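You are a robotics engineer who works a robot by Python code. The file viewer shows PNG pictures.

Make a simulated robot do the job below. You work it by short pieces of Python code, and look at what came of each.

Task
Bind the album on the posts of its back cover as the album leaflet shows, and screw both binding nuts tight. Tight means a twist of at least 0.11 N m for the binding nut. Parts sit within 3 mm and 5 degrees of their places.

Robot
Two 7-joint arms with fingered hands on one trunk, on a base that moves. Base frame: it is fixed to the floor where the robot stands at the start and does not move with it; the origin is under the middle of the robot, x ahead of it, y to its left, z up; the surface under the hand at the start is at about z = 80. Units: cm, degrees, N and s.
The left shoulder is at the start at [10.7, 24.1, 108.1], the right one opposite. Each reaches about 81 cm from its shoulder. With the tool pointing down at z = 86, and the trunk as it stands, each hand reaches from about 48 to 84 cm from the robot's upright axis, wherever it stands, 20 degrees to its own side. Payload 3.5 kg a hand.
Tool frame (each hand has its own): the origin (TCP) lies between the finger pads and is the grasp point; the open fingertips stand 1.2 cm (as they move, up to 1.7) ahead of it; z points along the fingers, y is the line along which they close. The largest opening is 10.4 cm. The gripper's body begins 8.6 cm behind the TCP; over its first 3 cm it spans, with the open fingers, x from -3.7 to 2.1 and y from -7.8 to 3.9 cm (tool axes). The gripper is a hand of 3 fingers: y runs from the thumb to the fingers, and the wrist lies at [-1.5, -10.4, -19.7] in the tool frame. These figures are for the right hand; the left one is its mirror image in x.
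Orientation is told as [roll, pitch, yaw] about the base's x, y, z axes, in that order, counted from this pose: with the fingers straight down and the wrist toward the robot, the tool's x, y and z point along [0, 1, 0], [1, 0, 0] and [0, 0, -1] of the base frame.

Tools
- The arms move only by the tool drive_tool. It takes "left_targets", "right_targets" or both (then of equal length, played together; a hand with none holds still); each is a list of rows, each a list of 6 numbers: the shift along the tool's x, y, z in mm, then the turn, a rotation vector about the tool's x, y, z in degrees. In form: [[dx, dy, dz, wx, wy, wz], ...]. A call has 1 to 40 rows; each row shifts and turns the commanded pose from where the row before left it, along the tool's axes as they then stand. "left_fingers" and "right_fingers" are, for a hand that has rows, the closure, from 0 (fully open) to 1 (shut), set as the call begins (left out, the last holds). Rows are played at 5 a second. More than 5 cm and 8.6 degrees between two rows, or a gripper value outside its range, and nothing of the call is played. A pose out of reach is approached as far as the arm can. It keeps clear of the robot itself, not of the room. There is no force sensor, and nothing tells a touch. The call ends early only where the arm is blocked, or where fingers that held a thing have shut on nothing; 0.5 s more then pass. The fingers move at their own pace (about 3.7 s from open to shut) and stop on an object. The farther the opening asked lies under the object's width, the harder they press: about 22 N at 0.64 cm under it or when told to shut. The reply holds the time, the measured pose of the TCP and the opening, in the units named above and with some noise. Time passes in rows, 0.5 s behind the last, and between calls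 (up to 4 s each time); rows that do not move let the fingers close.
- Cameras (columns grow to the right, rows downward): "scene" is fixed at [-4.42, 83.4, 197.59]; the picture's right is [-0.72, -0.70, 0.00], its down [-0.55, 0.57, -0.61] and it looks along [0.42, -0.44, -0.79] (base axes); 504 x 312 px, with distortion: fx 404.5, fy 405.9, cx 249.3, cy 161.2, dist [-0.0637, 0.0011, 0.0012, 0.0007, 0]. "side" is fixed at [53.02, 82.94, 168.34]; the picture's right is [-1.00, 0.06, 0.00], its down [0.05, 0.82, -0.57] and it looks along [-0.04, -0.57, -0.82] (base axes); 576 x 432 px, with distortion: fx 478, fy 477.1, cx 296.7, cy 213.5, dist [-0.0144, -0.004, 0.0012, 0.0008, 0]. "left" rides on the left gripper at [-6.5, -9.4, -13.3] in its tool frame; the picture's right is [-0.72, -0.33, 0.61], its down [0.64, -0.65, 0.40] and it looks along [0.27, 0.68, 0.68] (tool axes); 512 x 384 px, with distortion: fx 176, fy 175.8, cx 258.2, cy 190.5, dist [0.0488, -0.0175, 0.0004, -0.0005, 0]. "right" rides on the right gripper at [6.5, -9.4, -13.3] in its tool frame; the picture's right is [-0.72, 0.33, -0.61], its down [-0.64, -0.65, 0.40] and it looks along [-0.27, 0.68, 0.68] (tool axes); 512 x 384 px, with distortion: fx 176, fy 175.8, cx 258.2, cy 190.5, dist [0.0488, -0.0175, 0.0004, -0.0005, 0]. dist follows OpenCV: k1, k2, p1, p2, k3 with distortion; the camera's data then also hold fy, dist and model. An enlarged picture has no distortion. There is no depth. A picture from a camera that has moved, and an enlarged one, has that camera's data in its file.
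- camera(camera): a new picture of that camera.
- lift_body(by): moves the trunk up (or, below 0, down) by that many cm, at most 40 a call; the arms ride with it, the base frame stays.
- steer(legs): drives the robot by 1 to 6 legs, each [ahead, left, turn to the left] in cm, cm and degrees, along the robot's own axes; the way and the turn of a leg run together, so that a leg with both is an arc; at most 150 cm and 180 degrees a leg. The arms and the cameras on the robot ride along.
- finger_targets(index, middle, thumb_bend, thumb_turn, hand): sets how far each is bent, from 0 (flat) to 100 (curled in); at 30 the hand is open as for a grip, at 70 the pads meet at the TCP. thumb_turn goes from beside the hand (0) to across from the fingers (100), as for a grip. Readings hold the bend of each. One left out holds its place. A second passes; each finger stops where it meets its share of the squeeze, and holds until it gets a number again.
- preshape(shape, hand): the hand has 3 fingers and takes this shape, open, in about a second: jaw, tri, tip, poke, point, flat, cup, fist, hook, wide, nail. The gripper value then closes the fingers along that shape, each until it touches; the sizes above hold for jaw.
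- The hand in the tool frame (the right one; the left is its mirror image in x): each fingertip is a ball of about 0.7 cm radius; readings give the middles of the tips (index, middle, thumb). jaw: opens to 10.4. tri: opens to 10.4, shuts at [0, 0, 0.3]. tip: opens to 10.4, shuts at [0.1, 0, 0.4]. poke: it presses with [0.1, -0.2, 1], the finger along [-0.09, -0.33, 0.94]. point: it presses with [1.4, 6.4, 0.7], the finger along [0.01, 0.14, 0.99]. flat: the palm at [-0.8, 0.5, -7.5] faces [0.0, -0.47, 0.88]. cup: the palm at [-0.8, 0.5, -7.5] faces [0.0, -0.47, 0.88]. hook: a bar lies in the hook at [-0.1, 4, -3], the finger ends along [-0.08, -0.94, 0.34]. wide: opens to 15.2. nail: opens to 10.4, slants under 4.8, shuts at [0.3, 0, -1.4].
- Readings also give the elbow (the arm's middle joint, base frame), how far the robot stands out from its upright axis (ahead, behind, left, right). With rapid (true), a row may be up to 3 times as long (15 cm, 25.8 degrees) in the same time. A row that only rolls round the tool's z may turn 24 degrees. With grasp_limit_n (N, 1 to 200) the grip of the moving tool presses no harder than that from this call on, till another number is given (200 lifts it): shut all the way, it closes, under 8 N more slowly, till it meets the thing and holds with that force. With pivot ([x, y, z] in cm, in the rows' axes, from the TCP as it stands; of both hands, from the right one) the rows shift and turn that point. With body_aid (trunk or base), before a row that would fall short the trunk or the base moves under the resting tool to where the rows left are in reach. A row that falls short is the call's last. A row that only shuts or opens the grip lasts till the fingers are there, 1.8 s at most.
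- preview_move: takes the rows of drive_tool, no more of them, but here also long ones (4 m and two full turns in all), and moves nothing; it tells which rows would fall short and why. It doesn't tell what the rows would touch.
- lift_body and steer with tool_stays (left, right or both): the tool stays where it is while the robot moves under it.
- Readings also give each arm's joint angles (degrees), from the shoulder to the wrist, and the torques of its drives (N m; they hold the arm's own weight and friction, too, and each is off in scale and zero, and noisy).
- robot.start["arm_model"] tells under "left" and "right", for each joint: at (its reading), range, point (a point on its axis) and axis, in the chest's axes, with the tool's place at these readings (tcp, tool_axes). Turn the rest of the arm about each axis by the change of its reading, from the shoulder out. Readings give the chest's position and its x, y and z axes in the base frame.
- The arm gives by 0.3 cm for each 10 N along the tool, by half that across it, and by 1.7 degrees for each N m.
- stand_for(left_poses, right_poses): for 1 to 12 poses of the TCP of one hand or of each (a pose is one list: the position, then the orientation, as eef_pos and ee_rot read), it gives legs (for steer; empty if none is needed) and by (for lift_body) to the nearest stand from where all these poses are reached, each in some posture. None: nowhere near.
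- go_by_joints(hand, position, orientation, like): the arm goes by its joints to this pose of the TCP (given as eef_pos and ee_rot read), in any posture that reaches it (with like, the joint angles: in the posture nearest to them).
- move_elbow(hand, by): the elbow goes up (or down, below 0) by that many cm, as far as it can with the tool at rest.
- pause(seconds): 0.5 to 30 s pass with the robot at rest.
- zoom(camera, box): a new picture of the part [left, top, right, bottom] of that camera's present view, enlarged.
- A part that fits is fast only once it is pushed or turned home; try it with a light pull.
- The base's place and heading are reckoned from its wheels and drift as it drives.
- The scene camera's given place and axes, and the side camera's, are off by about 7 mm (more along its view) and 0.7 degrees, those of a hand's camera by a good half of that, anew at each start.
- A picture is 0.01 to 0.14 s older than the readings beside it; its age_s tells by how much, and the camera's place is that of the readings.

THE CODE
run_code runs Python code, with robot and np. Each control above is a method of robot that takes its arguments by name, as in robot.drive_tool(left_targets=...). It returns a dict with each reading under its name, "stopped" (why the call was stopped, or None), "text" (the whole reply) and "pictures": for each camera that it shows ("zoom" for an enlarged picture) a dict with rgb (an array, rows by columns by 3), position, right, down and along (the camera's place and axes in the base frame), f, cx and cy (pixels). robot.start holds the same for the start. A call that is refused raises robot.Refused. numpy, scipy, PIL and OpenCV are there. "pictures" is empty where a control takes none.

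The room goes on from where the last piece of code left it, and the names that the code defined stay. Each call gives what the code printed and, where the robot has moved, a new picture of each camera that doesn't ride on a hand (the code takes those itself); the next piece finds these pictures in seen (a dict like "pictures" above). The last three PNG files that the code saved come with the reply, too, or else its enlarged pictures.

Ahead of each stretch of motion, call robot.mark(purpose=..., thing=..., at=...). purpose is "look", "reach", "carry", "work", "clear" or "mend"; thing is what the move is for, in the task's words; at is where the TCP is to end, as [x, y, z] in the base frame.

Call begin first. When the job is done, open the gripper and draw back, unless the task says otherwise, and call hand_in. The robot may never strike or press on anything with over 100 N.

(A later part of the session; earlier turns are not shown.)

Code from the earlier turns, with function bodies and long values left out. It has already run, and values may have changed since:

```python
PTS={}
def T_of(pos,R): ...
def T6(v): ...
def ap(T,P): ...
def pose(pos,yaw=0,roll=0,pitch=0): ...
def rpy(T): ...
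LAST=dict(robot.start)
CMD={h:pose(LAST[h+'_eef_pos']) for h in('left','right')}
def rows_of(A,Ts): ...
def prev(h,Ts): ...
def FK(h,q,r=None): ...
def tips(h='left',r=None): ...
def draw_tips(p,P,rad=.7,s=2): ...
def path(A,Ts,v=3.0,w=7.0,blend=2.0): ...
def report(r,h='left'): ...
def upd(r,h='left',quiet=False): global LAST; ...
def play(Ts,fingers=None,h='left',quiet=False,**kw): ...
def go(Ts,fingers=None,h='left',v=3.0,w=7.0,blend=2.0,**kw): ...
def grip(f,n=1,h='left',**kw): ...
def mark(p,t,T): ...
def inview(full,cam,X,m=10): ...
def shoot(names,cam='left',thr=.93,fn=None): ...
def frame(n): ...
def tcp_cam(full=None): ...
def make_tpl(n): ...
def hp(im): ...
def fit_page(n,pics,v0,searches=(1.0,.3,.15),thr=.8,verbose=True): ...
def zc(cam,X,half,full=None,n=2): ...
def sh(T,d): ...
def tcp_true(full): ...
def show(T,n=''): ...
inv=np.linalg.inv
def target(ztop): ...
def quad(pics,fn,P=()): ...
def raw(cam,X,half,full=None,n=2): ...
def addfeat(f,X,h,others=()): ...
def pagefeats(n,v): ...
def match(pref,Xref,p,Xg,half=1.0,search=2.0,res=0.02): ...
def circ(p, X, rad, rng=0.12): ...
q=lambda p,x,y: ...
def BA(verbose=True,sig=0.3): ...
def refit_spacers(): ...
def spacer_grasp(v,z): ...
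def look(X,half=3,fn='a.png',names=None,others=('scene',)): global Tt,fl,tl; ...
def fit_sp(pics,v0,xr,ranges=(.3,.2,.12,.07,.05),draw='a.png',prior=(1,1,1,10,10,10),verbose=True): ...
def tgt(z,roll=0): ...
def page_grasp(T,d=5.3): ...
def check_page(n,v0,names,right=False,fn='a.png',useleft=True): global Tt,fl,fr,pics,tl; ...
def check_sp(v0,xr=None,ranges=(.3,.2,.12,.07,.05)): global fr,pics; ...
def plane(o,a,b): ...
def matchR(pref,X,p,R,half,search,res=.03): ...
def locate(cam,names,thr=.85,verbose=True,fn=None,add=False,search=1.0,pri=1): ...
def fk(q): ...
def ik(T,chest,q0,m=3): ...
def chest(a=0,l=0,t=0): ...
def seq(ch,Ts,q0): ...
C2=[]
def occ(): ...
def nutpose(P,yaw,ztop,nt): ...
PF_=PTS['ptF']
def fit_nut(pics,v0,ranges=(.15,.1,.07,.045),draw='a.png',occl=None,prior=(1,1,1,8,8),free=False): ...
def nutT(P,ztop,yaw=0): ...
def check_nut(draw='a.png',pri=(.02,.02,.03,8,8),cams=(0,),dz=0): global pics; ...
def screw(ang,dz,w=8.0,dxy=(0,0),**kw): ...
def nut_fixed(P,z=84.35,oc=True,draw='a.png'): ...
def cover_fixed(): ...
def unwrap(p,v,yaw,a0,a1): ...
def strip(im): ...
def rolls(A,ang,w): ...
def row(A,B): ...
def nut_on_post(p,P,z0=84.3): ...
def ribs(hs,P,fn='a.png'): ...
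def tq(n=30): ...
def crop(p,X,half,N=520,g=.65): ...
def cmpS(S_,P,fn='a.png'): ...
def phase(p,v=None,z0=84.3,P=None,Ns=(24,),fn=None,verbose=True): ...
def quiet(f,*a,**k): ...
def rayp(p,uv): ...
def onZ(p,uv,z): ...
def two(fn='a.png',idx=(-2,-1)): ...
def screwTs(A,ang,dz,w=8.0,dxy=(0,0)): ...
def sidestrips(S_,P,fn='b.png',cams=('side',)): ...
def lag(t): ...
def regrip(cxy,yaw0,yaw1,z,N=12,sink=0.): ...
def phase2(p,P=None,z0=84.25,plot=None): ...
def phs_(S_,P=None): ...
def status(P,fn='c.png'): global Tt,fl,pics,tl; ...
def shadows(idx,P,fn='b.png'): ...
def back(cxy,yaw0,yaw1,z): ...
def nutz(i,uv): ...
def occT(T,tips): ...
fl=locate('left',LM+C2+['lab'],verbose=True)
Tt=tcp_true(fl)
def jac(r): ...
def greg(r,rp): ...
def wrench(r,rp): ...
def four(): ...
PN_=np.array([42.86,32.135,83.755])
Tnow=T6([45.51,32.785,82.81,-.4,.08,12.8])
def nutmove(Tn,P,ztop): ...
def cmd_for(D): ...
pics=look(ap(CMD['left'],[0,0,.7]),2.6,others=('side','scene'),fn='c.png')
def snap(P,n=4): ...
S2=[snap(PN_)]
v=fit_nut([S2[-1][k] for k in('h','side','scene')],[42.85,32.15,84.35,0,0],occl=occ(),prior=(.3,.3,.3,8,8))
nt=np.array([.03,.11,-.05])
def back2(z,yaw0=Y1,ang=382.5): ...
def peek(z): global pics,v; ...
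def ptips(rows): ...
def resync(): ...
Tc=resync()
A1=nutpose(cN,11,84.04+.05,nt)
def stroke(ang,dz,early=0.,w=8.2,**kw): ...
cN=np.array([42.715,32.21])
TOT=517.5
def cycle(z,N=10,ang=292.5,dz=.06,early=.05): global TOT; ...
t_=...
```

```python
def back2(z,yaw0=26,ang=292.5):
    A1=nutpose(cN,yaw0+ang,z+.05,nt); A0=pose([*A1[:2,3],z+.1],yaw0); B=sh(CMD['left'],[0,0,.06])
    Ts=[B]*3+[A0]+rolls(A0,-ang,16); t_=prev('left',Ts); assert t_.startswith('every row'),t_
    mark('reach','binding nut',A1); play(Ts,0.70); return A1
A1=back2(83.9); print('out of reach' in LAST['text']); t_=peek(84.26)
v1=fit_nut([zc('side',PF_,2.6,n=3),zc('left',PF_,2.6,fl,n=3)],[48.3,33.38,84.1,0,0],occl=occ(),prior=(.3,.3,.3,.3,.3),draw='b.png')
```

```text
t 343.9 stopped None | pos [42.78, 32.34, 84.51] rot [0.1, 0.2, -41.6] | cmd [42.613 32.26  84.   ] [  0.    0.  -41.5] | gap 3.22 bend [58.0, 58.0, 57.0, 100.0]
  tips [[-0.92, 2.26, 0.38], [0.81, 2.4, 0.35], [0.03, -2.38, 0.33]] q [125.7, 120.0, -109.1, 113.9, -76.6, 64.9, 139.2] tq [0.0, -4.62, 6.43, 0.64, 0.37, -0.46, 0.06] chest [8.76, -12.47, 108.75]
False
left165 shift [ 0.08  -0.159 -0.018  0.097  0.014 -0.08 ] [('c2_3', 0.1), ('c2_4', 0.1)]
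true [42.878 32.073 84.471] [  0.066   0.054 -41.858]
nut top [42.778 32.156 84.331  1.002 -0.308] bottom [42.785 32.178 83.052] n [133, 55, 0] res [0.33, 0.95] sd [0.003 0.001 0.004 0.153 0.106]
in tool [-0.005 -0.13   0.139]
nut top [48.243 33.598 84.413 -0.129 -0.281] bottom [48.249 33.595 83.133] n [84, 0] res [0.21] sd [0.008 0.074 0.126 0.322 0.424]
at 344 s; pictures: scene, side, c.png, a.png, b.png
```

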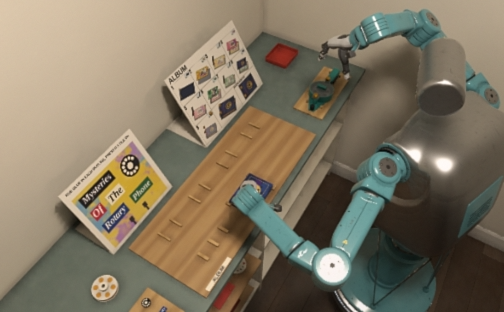

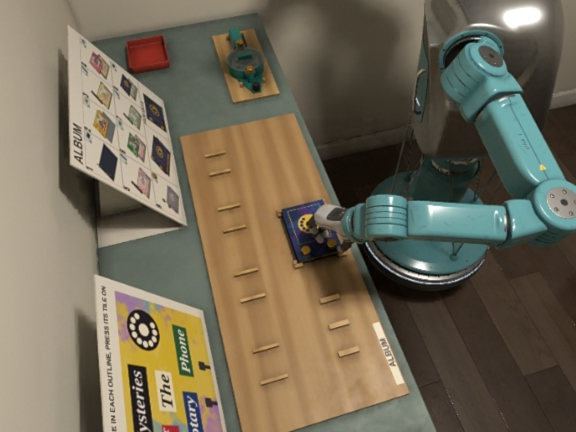

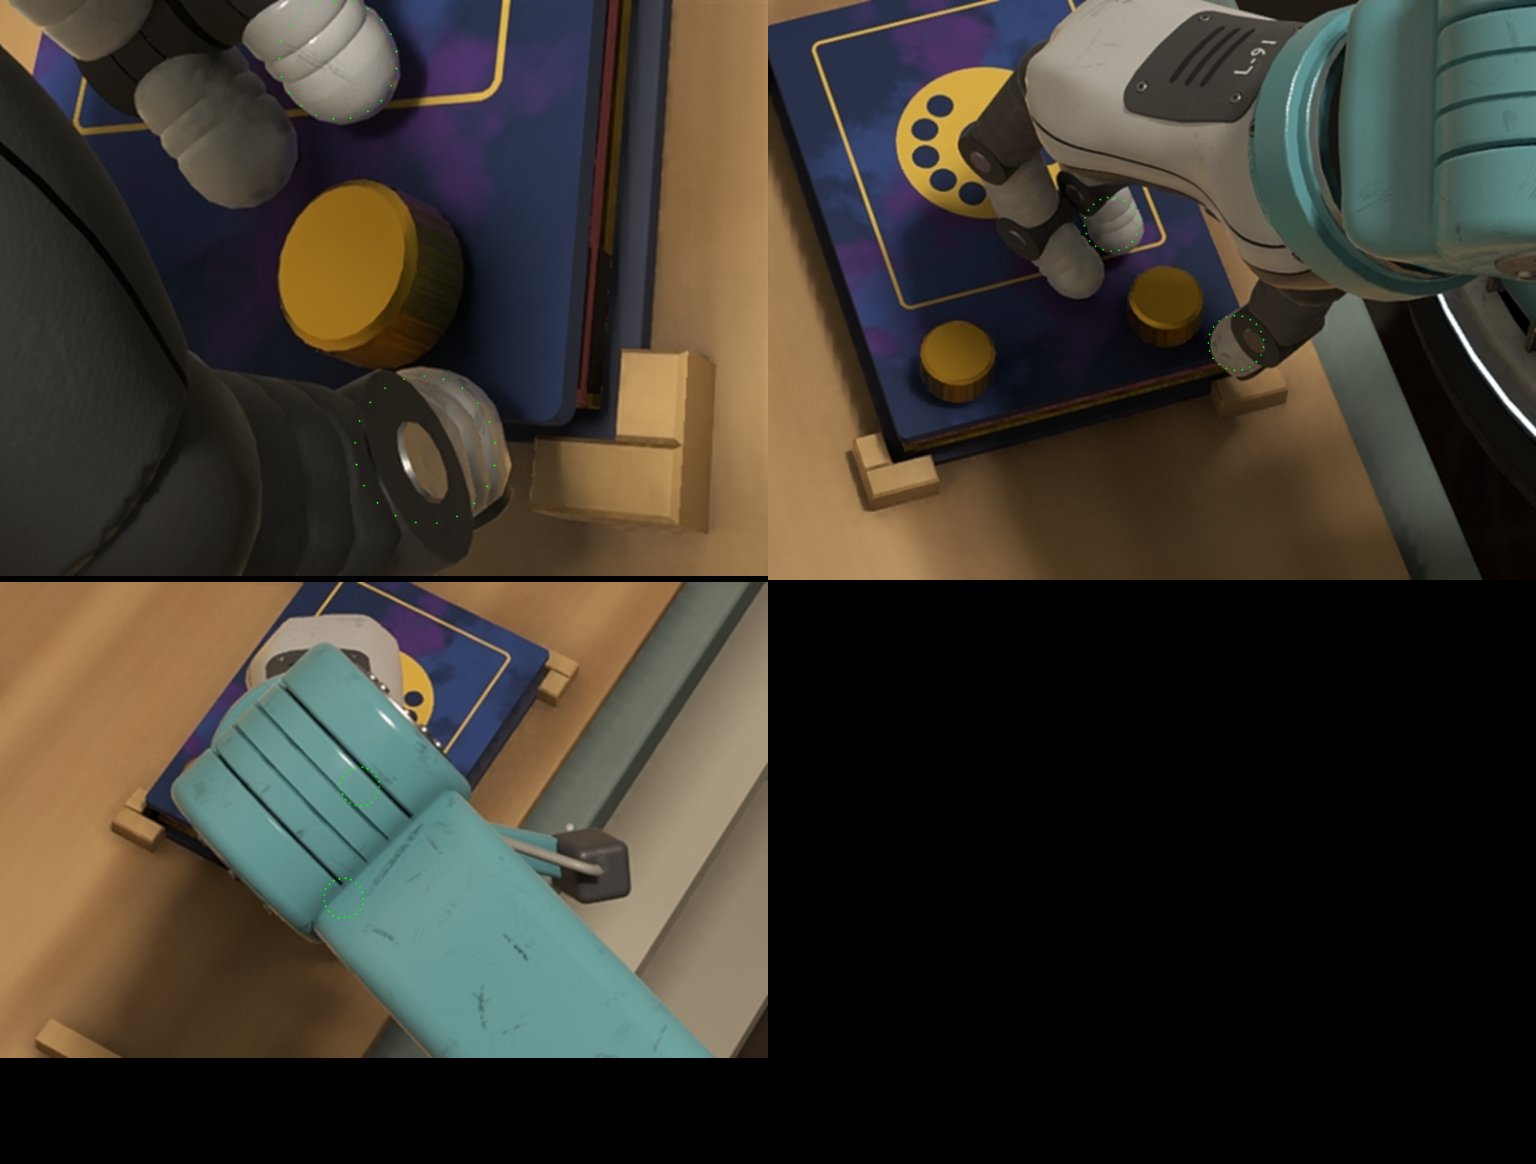

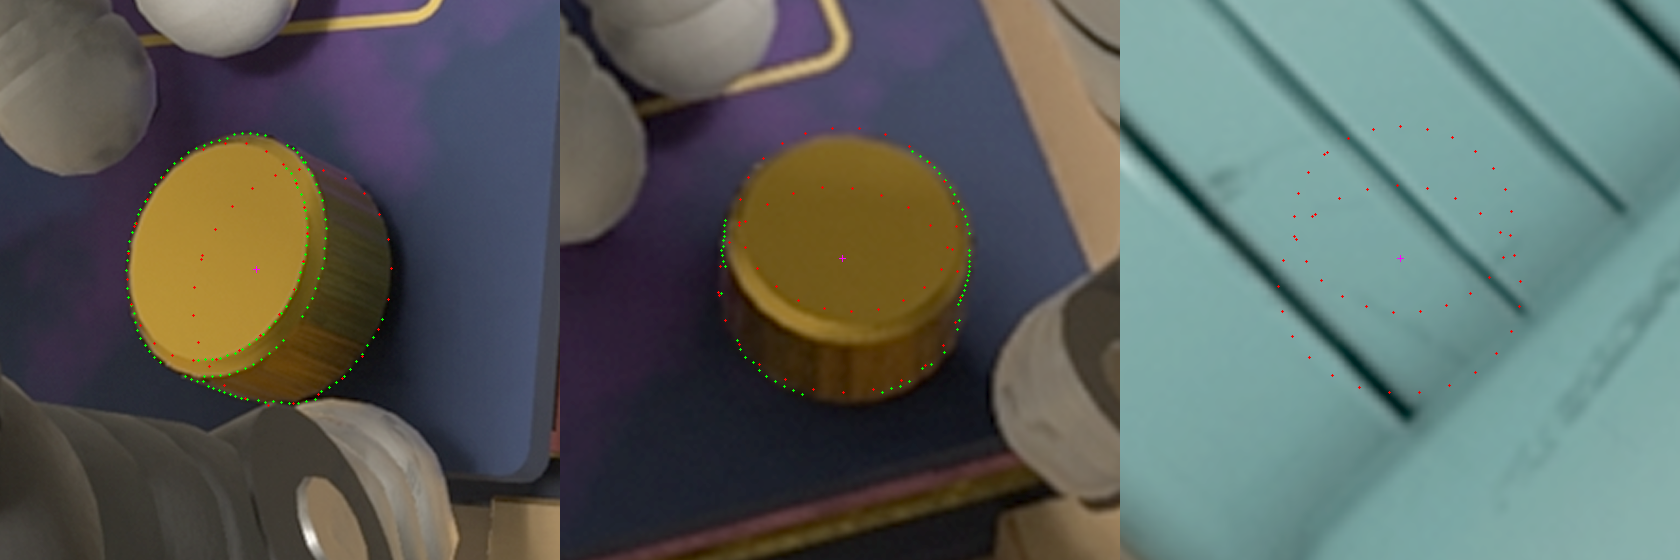

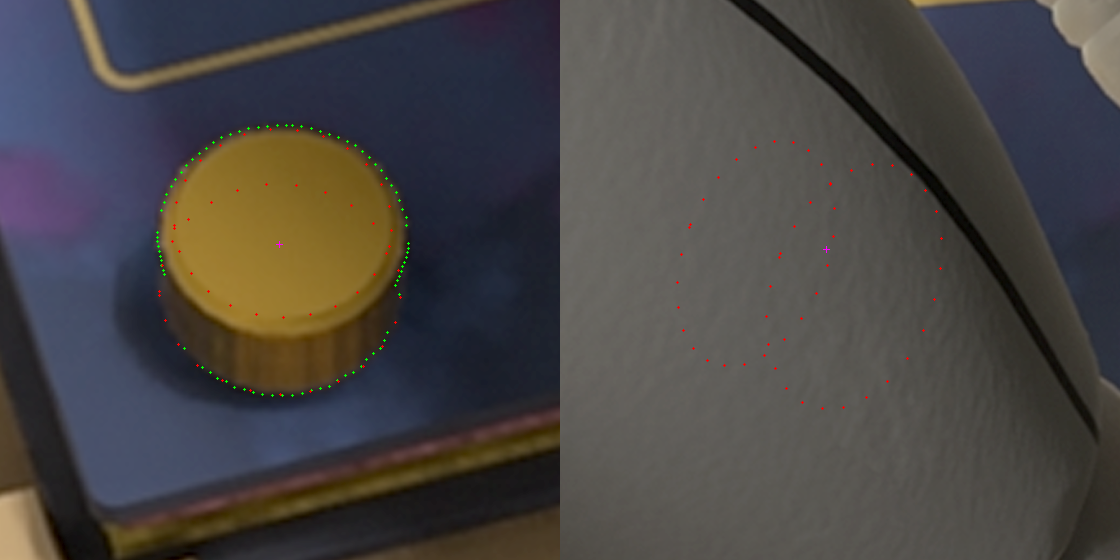

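```python
def refresh():
    global Tnow
    a=quiet(fit_nut,[zc('side',PF_,2.6,n=3)],[48.3,33.4,84.1,0,0],prior=(.3,.3,.001,.05,.05),draw=None)
    b=quiet(fit_nut,[zc('side',PN_,2.6,n=3)],[42.8,32.1,84.1,0,0],occl=occ(),prior=(.3,.3,.001,.05,.05),draw=None)
    c=cover_fixed(); print('nut1',a[:3],'nut2 if level with it',b[:3],'-> higher by',round(((a[1]-b[1])-5.6*np.sin(np.radians(c[5])))/.6,3))
    T_=T6([c[0],c[1],82.81,-.3,.05,c[5]]); D=T_@inv(Tnow); Tnow=T_
    for k in C2: PTS[k]=ap(D,PTS[k])
refresh(); t_=peek(84.22)
```

```text
cover pose [45.404 32.829 82.793 -0.341  0.081 12.911] n [15, 8] med res 0.09
nut1 [48.228 33.413 84.1  ] nut2 if level with it [42.739 32.149 84.1  ] -> higher by 0.02
left166 shift [-0.016 -0.114 -0.036  0.046  0.014 -0.048] [('c2_3', 0.0), ('c2_4', 0.0)]
true [42.78  32.115 84.45 ] [  0.027   0.021 -41.826]
nut top [42.755 32.193 84.214  1.183 -0.678] bottom [42.771 32.219 82.935] n [133, 92, 0] res [0.34, 0.38] sd [0.002 0.001 0.003 0.137 0.119]
in tool [ 0.041 -0.07   0.236]
at 344 s; pictures: c.png, a.png
```

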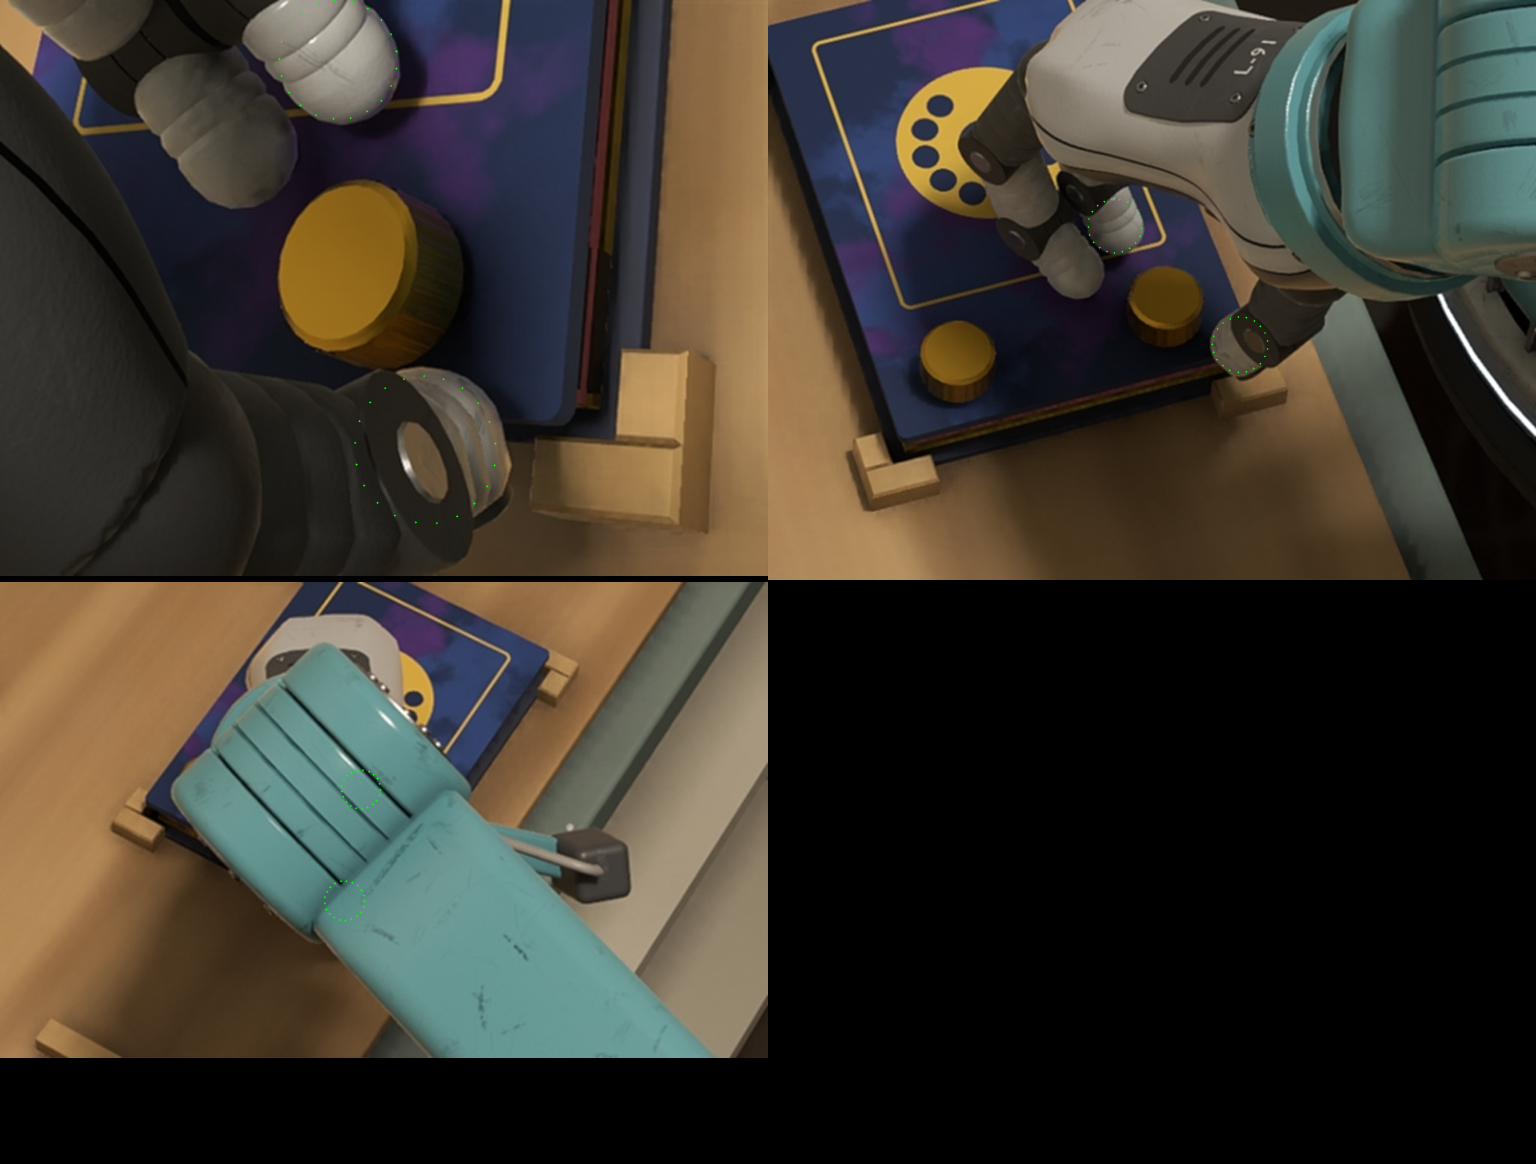

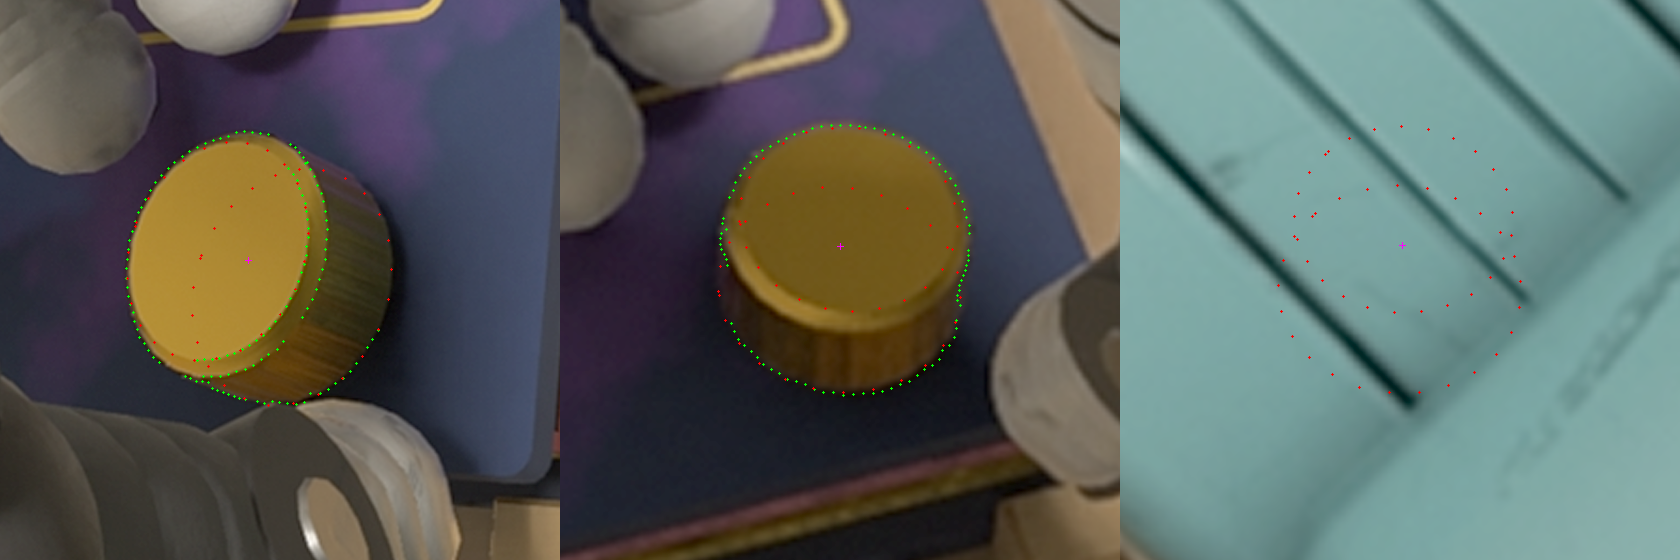

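```python
nt=np.array([.01,.08,-.05]); PN_=np.array([42.76,32.18,83.755])
A1=sh(CMD['left'],[-.06,.10,-.22]); mark('work','binding nut',A1)
play([A1]*5,1,grasp_limit_n=10); S2.append(snap(PN_)); phs_(S2[-1:],PN_)
def peek(z):
    global pics,v
    pics=look(PN_,2.6,others=('side','scene'),fn='c.png')
    v=fit_nut(pics,[PN_[0],PN_[1],z,0,0],occl=occ(),ranges=(.2,.15,.1,.07,.045),prior=(.1,.1,.1,.3,.3)); t_=ap(inv(Tt),v[:3]); print('in tool',t_); return t_
def hph(s): return (phase2(s['h'],PN_)[0]-rpy(s['T'])[2])%15
def step(ang,dz=0.,**kw):
    global TOT,t_
    stroke(ang,dz,**kw); TOT+=ang; t_=peek(84.17); d=(hph(S2[-1])-hph(S2[-2])+7.5)%15-7.5; tp=np.array(LAST['left_fingertips'])
    print('TOT',TOT,'slip',round(d,1),'finger dy',round(tp[0,1]-tp[1,1],2),'thumb x',tp[2,0]); return abs(d)<3.5 and abs(tp[0,1]-tp[1,1])<.3 and abs(tp[2,0])<.2
step(112.5,.02)
```

```text
t 345.4 stopped None | pos [42.62, 32.4, 84.19] rot [0.1, 0.0, -41.8] | cmd [42.553 32.36  83.78 ] [  0.    0.  -41.5] | gap 1.44 bend [66.0, 65.0, 64.0, 100.0]
  tips [[-0.84, 1.2, 0.35], [0.85, 1.44, 0.45], [0.0, -1.43, 0.19]] q [125.9, 120.4, -108.9, 114.0, -76.5, 65.4, 138.6] tq [0.0, -4.87, 6.36, -0.3, 0.26, -0.53, 0.0] chest [8.78, -12.38, 108.5]
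true [42.596 32.27  84.252] [ -0.001  -0.055 -41.92 ]
wrench [ 1.37 -0.48  0.19 -0.03 -0.01 -0.02] F world [ 0.6  1.3 -0.2]
-41.9 world 3.0 hand 14.9 lag 0.1 [(14.7, 34), (10.7, 14), (5.2, 35), None]
t 349.0 stopped None | pos [42.85, 32.4, 84.25] rot [0.1, -0.1, -154.2] | cmd [42.687 32.359 83.76 ] [   0.    0. -154.] | gap 1.24 bend [67.0, 66.0, 65.0, 100.0]
  tips [[-0.94, 1.07, 0.4], [0.9, 1.36, 0.43], [0.12, -1.41, 0.27]] q [122.6, 83.7, -118.8, 88.2, -63.9, 108.4, 41.1] tq [6.2, -5.03, 5.35, 0.01, 0.77, 0.77, 0.07] chest [8.63, -12.39, 108.7]
true [42.734 32.325 84.184] [   0.011   -0.131 -154.431]
wrench [ 0.66  2.22 -0.22  0.02 -0.05  0.03] F world [-1.7 -1.5  0.2]
-154.4 world 13.75 hand 3.2 lag -3.3 [(3.4, 101), (2.9, 74), (3.4, 36), (8.2, 47)]
left169 shift [ 0.01   0.058  0.023  0.059 -0.037 -0.097] [('c2_0', 0.2), ('c2_1', 0.1), ('c2_3', 0.1)]
true [42.733 32.32  84.182] [  -0.017   -0.098 -154.405]
nut top [42.715 32.147 84.12   0.659  0.534] bottom [42.703 32.162 82.84 ] n [84, 40, 0] res [0.3, 1.02] sd [0.006 0.009 0.013 0.126 0.243]
in tool [0.148 0.091 0.062]
TOT 1215.0 slip 3.3 finger dy -0.29 thumb x 0.12
at 349 s; pictures: scene, side, c.png, a.png
```

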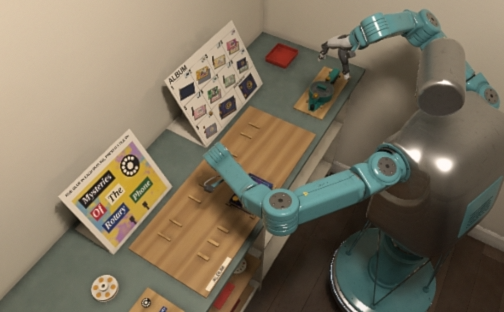

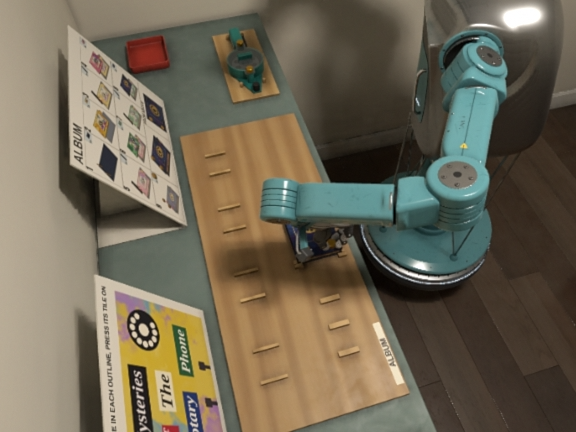

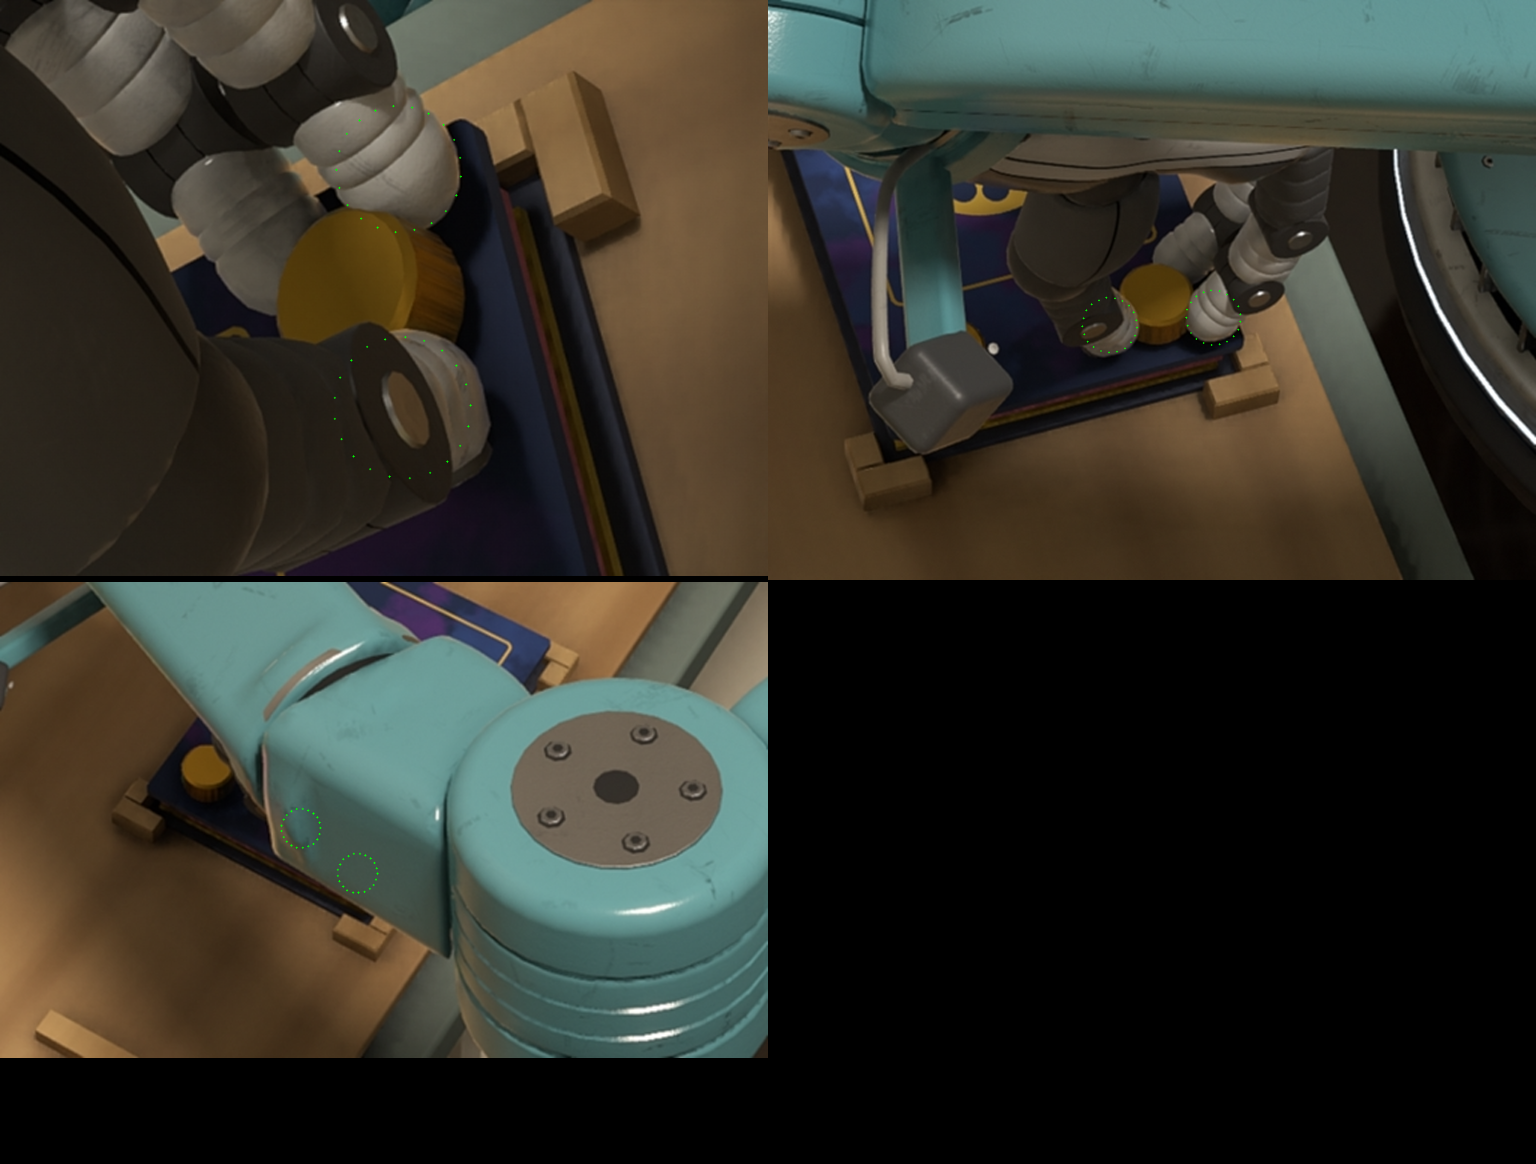

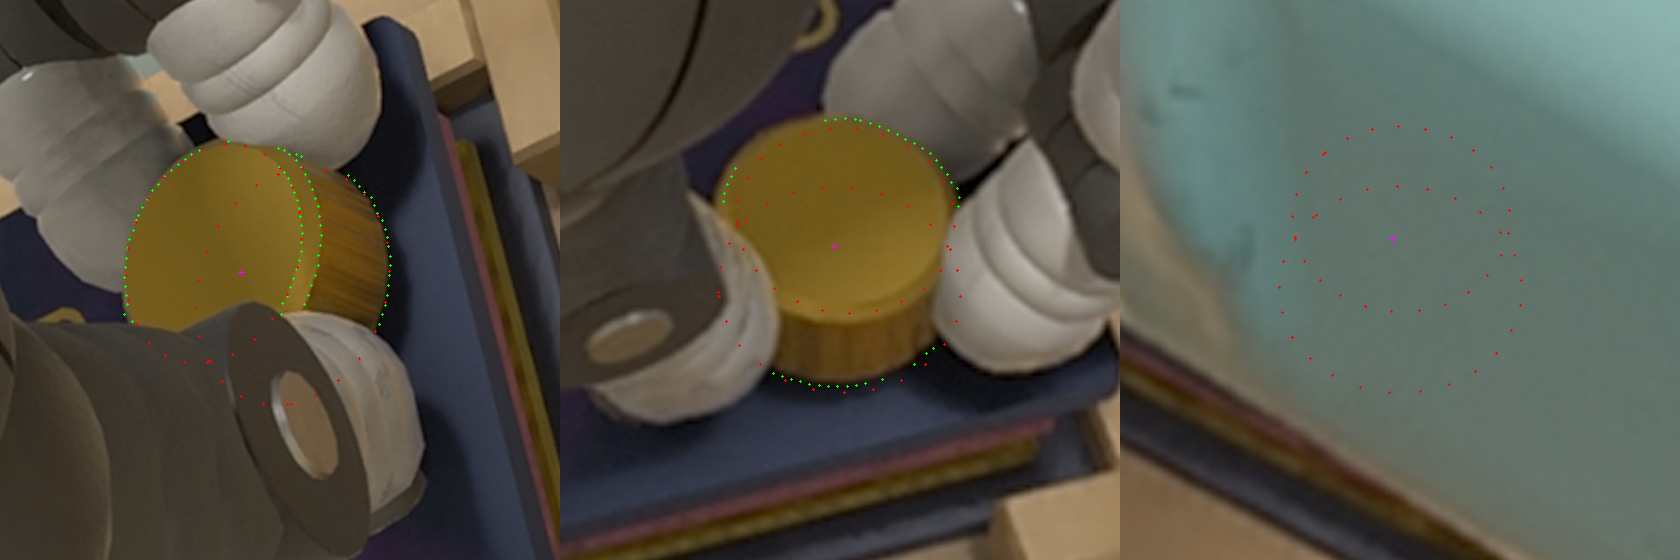

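```python
def stroke(ang,dz,early=0.,w=8.2,dxy=(0,0),**kw):
    Ts=screwTs(CMD['left'],ang,dz,w,dxy); Ts=[sh(T_,[0,0,-early*min(1,(i+1)/5)]) for i,T_ in enumerate(Ts)]
    t_=prev('left',Ts); assert t_.startswith('every row'),t_
    mark('work','binding nut',Ts[-1]); play(Ts,**kw); assert 'out of reach' not in LAST['text'] and not LAST['stopped'],LAST['text']
    S2.append(snap(PN_)); phs_(S2[-1:],PN_)
def step(ang,dz=0.,**kw):
    global TOT,t_
    stroke(ang,dz,**kw); TOT+=ang; t_=peek(84.17); d=(hph(S2[-1])-hph(S2[-2])+7.5)%15-7.5; tp=np.array(LAST['left_fingertips'])
    print('TOT',TOT,'slip',round(d,1),'finger dy',round(tp[0,1]-tp[1,1],2),'thumb x',tp[2,0]); return abs(d)<4 and -.5<tp[0,1]-tp[1,1]<.25 and abs(tp[2,0])<.22
if step(97.5,.02,dxy=(.02,-.04)): step(82.5,.01)
```

```text
t 352.1 stopped None | pos [42.89, 32.24, 84.23] rot [0.1, -0.2, 108.0] | cmd [42.674 32.202 83.74 ] [  0.    0.  108.5] | gap 1.3 bend [68.0, 66.0, 64.0, 100.0]
  tips [[-0.78, 1.15, 0.33], [0.9, 1.36, 0.43], [-0.02, -1.36, 0.22]] q [128.8, 87.4, -124.6, 124.4, -111.0, 114.9, -27.7] tq [4.91, -4.11, 4.72, -0.72, -0.25, 0.99, -0.07] chest [8.62, -12.42, 108.72]
true [42.822 32.184 83.858] [  0.174  -0.272 107.346]
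wrench [0.77 2.74 0.66 0.02 0.01 0.12] F world [-1.6  2.4 -0.6]
107.3 world 8.25 hand 5.9 lag 1.9 [(5.9, 99), (5.9, 82), (6.4, 67), (6.7, 57)]
left171 shift [-0.054  0.067 -0.264 -0.043  0.077 -0.527] [('c2_0', 0.2), ('c2_1', 0.2)]
true [42.822 32.184 83.857] [  0.174  -0.272 107.346]
nut top [42.718 32.171 83.993 -1.772 -1.368] bottom [42.749 32.132 82.713] n [85, 10, 22] res [0.31, 0.24, 0.64] sd [0.003 0.003 0.004 0.178 0.131]
in tool [ 0.104  0.02  -0.135]
TOT 1312.5 slip 2.7 finger dy -0.21 thumb x -0.02
t 354.9 stopped None | pos [42.78, 32.21, 84.28] rot [0.2, 0.1, 25.3] | cmd [42.572 32.231 83.73 ] [ 0.  0. 26.] | gap 1.25 bend [67.0, 65.0, 65.0, 100.0]
  tips [[-0.82, 1.22, 0.36], [0.9, 1.36, 0.43], [0.1, -1.29, 0.2]] q [116.0, 120.7, -108.0, 138.7, -131.3, 69.1, -119.8] tq [-0.77, -1.57, 5.9, -0.74, -0.86, 0.15, -0.16] chest [8.62, -12.48, 108.75]
true [42.671 32.089 84.017] [ 1.427 -1.156 25.069]
wrench [ 3.54  0.29 -0.79 -0.01 -0.02  0.11] F world [-1.2  3.3  0.9]
25.1 world 13.25 hand 3.2 lag -1.4 [(2.9, 108), (3.2, 82), (5.2, 67), (3.9, 58)]
left173 shift [ 0.026 -0.181 -0.208  1.664 -0.432 -0.196] [('c2_0', 0.7), ('c2_1', 0.4), ('c2_3', 0.3), ('c2_4', 0.1)]
true [42.671 32.089 84.017] [ 1.427 -1.157 25.069]
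nut top [42.72  32.176 84.152 -0.715 -0.026] bottom [42.72  32.16  82.872] n [75, 48, 38] res [0.3, 0.51, 0.75] sd [0.003 0.002 0.003 0.127 0.184]
in tool [ 0.061  0.083 -0.131]
TOT 1395.0 slip -2.7 finger dy -0.14 thumb x 0.1
at 355 s; pictures: scene, side, c.png, a.png
```

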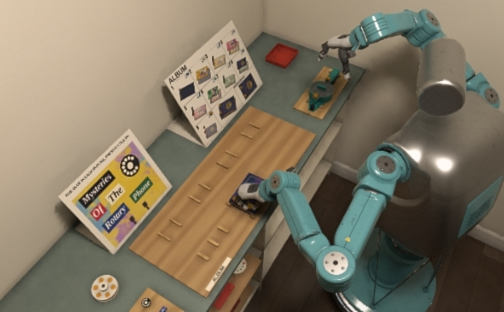

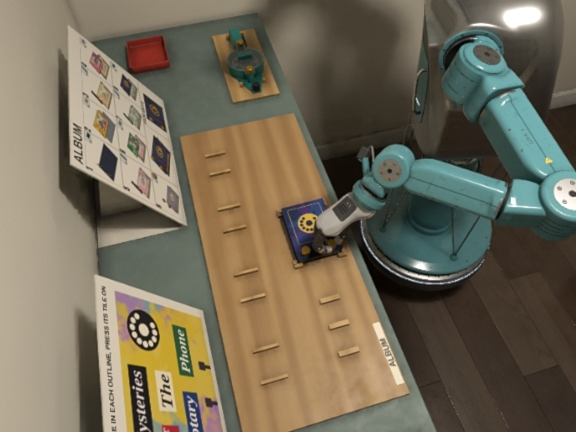

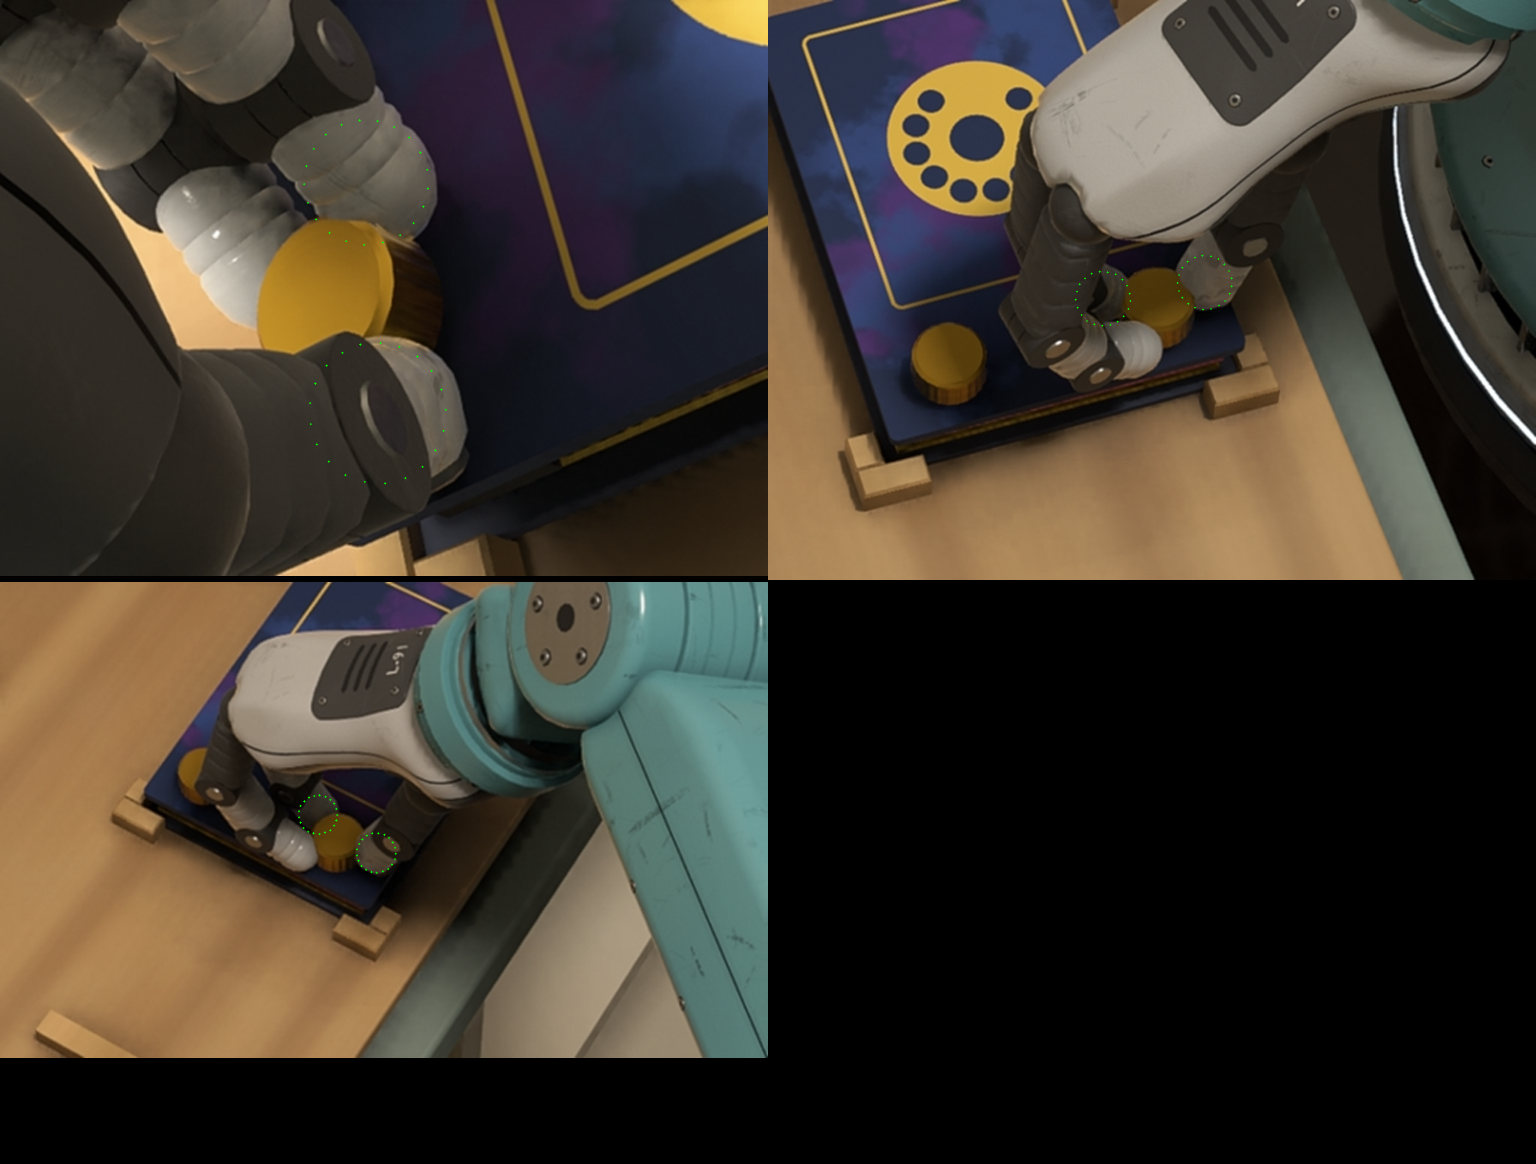

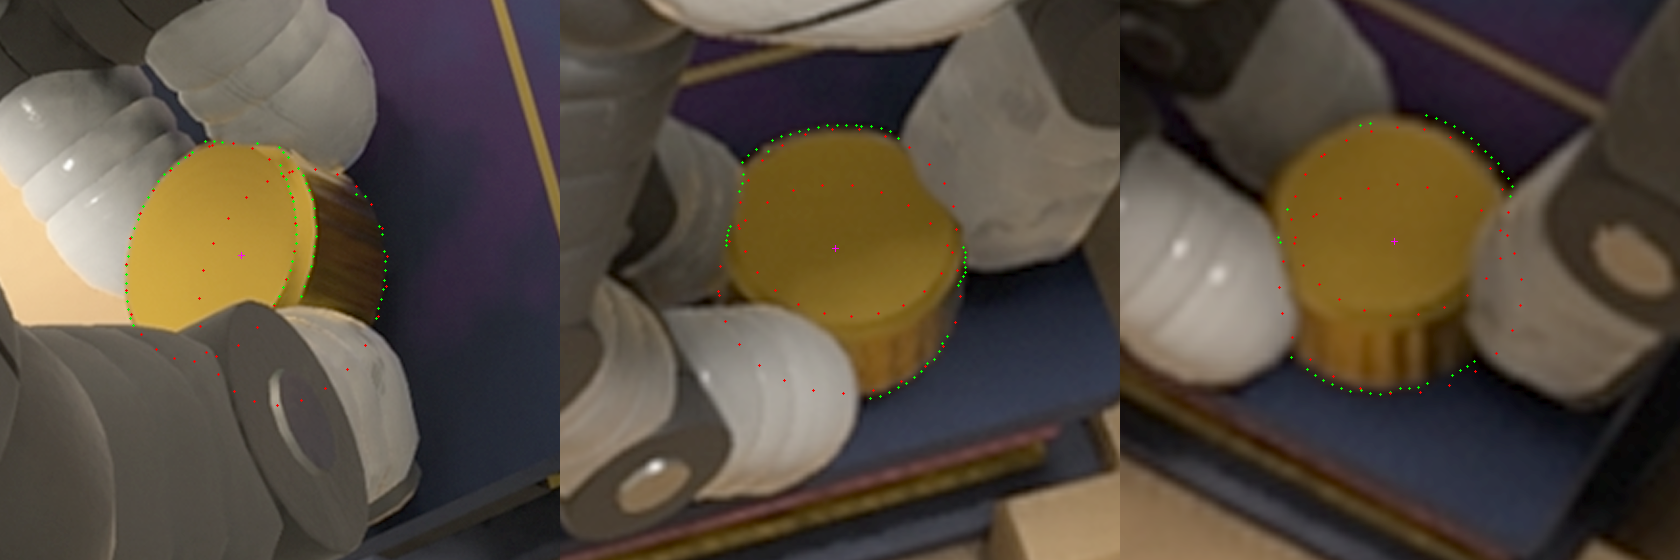

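```python
cN=np.array([42.63,32.29]); A1=back2(83.74); refresh(); t_=peek(84.15)
assert np.hypot(t_[0],t_[1]-.05)<.2
A1=sh(A1,A1[:3,:3]@(.7*np.array([t_[0],t_[1]-.06,0]))); mark('work','binding nut',A1); play([A1]*5,1,grasp_limit_n=12); S2.append(snap(PN_)); phs_(S2[-1:],PN_)
step(127.5,.05,dxy=(.04,-.07))
```

```text
t 361.5 stopped None | pos [42.64, 32.34, 84.33] rot [0.0, -0.3, -41.7] | cmd [42.563 32.336 83.84 ] [  0.    0.  -41.5] | gap 3.25 bend [58.0, 58.0, 57.0, 100.0]
  tips [[-0.9, 2.29, 0.4], [0.93, 2.15, 0.43], [0.19, -2.29, 0.25]] q [128.8, 120.9, -110.6, 113.7, -77.5, 66.6, 138.9] tq [0.05, -6.1, 6.6, 0.24, 0.3, -0.34, 0.08] chest [8.67, -12.45, 108.59]
cover pose [45.407 32.824 82.791 -0.333  0.063 13.034] n [15, 9] med res 0.08
nut1 [48.222 33.413 84.1  ] nut2 if level with it [42.747 32.191 84.1  ] -> higher by -0.067
left174 shift [ 0.039 -0.05  -0.011  0.002 -0.003  0.033] [('c2_3', 0.0), ('c2_4', 0.0)]
true [42.716 32.233 84.288] [ -0.025  -0.254 -41.763]
nut top [42.751 32.193 84.149  1.234 -0.568] bottom [42.764 32.22  82.869] n [131, 87, 0] res [0.33, 0.36] sd [0.002 0.001 0.003 0.119 0.116]
in tool [-0.006  0.053  0.139]
t 363.1 stopped None | pos [42.69, 32.24, 84.14] rot [0.0, -0.1, -42.0] | cmd [42.557 32.336 83.74 ] [  0.    0.  -41.5] | gap 1.28 bend [67.0, 66.0, 64.0, 100.0]
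  tips [[-0.87, 1.11, 0.34], [0.74, 1.28, 0.45], [-0.01, -1.54, 0.18]] q [128.7, 120.8, -110.8, 113.8, -77.5, 66.4, 138.9] tq [0.15, -5.43, 6.05, -0.22, 0.15, -0.11, 0.03] chest [8.71, -12.47, 108.58]
true [42.657 32.16  84.184] [ -0.159  -0.209 -41.97 ]
wrench [ 0.51 -2.28 -0.04  0.02 -0.01 -0.03] F world [-1.4  1.9  0. ]
-42.0 world 13.5 hand 10.5 lag -1.3 [(10.5, 111), (10.2, 55), (10.2, 17), (1.5, 28)]
t 366.9 stopped None | pos [42.91, 32.4, 84.22] rot [-0.1, 0.0, -169.7] | cmd [42.74  32.245 83.69 ] [   0.    0. -169.] | gap 1.11 bend [70.0, 66.0, 64.0, 100.0]
  tips [[-0.95, 0.79, 0.37], [0.76, 1.23, 0.39], [-0.09, -1.45, 0.27]] q [122.2, 81.5, -118.8, 91.3, -69.3, 111.6, 30.9] tq [7.04, -5.64, 6.14, 0.24, 0.92, 0.27, -0.14] chest [8.68, -12.41, 108.59]
true [42.694 32.302 84.085] [  -0.247   -0.26  -169.705]
wrench [ 3.37  0.07 -0.4   0.02 -0.05  0.13] F world [ 0.5 -3.3  0.4]
-169.7 world 0.75 hand 5.5 lag -0.1 [(5.5, 88), (5.2, 85), (3.5, 52), (12.0, 37)]
left177 shift [-0.225 -0.086 -0.066  0.069  0.007  0.208] [('c2_0', 0.1), ('c2_1', 0.1), ('c2_3', 0.1)]
true [42.694 32.302 84.085] [  -0.247   -0.26  -169.704]
nut top [42.818 32.169 84.221 -0.337 -1.548] bottom [42.853 32.162 82.941] n [67, 36, 13] res [0.27, 0.7, 0.27] sd [0.005 0.004 0.008 0.186 0.259]
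in tool [ 0.152 -0.098 -0.137]
TOT 1522.5 slip -5.0 finger dy -0.44 thumb x -0.09
at 367 s; pictures: scene, side, c.png, a.png
```

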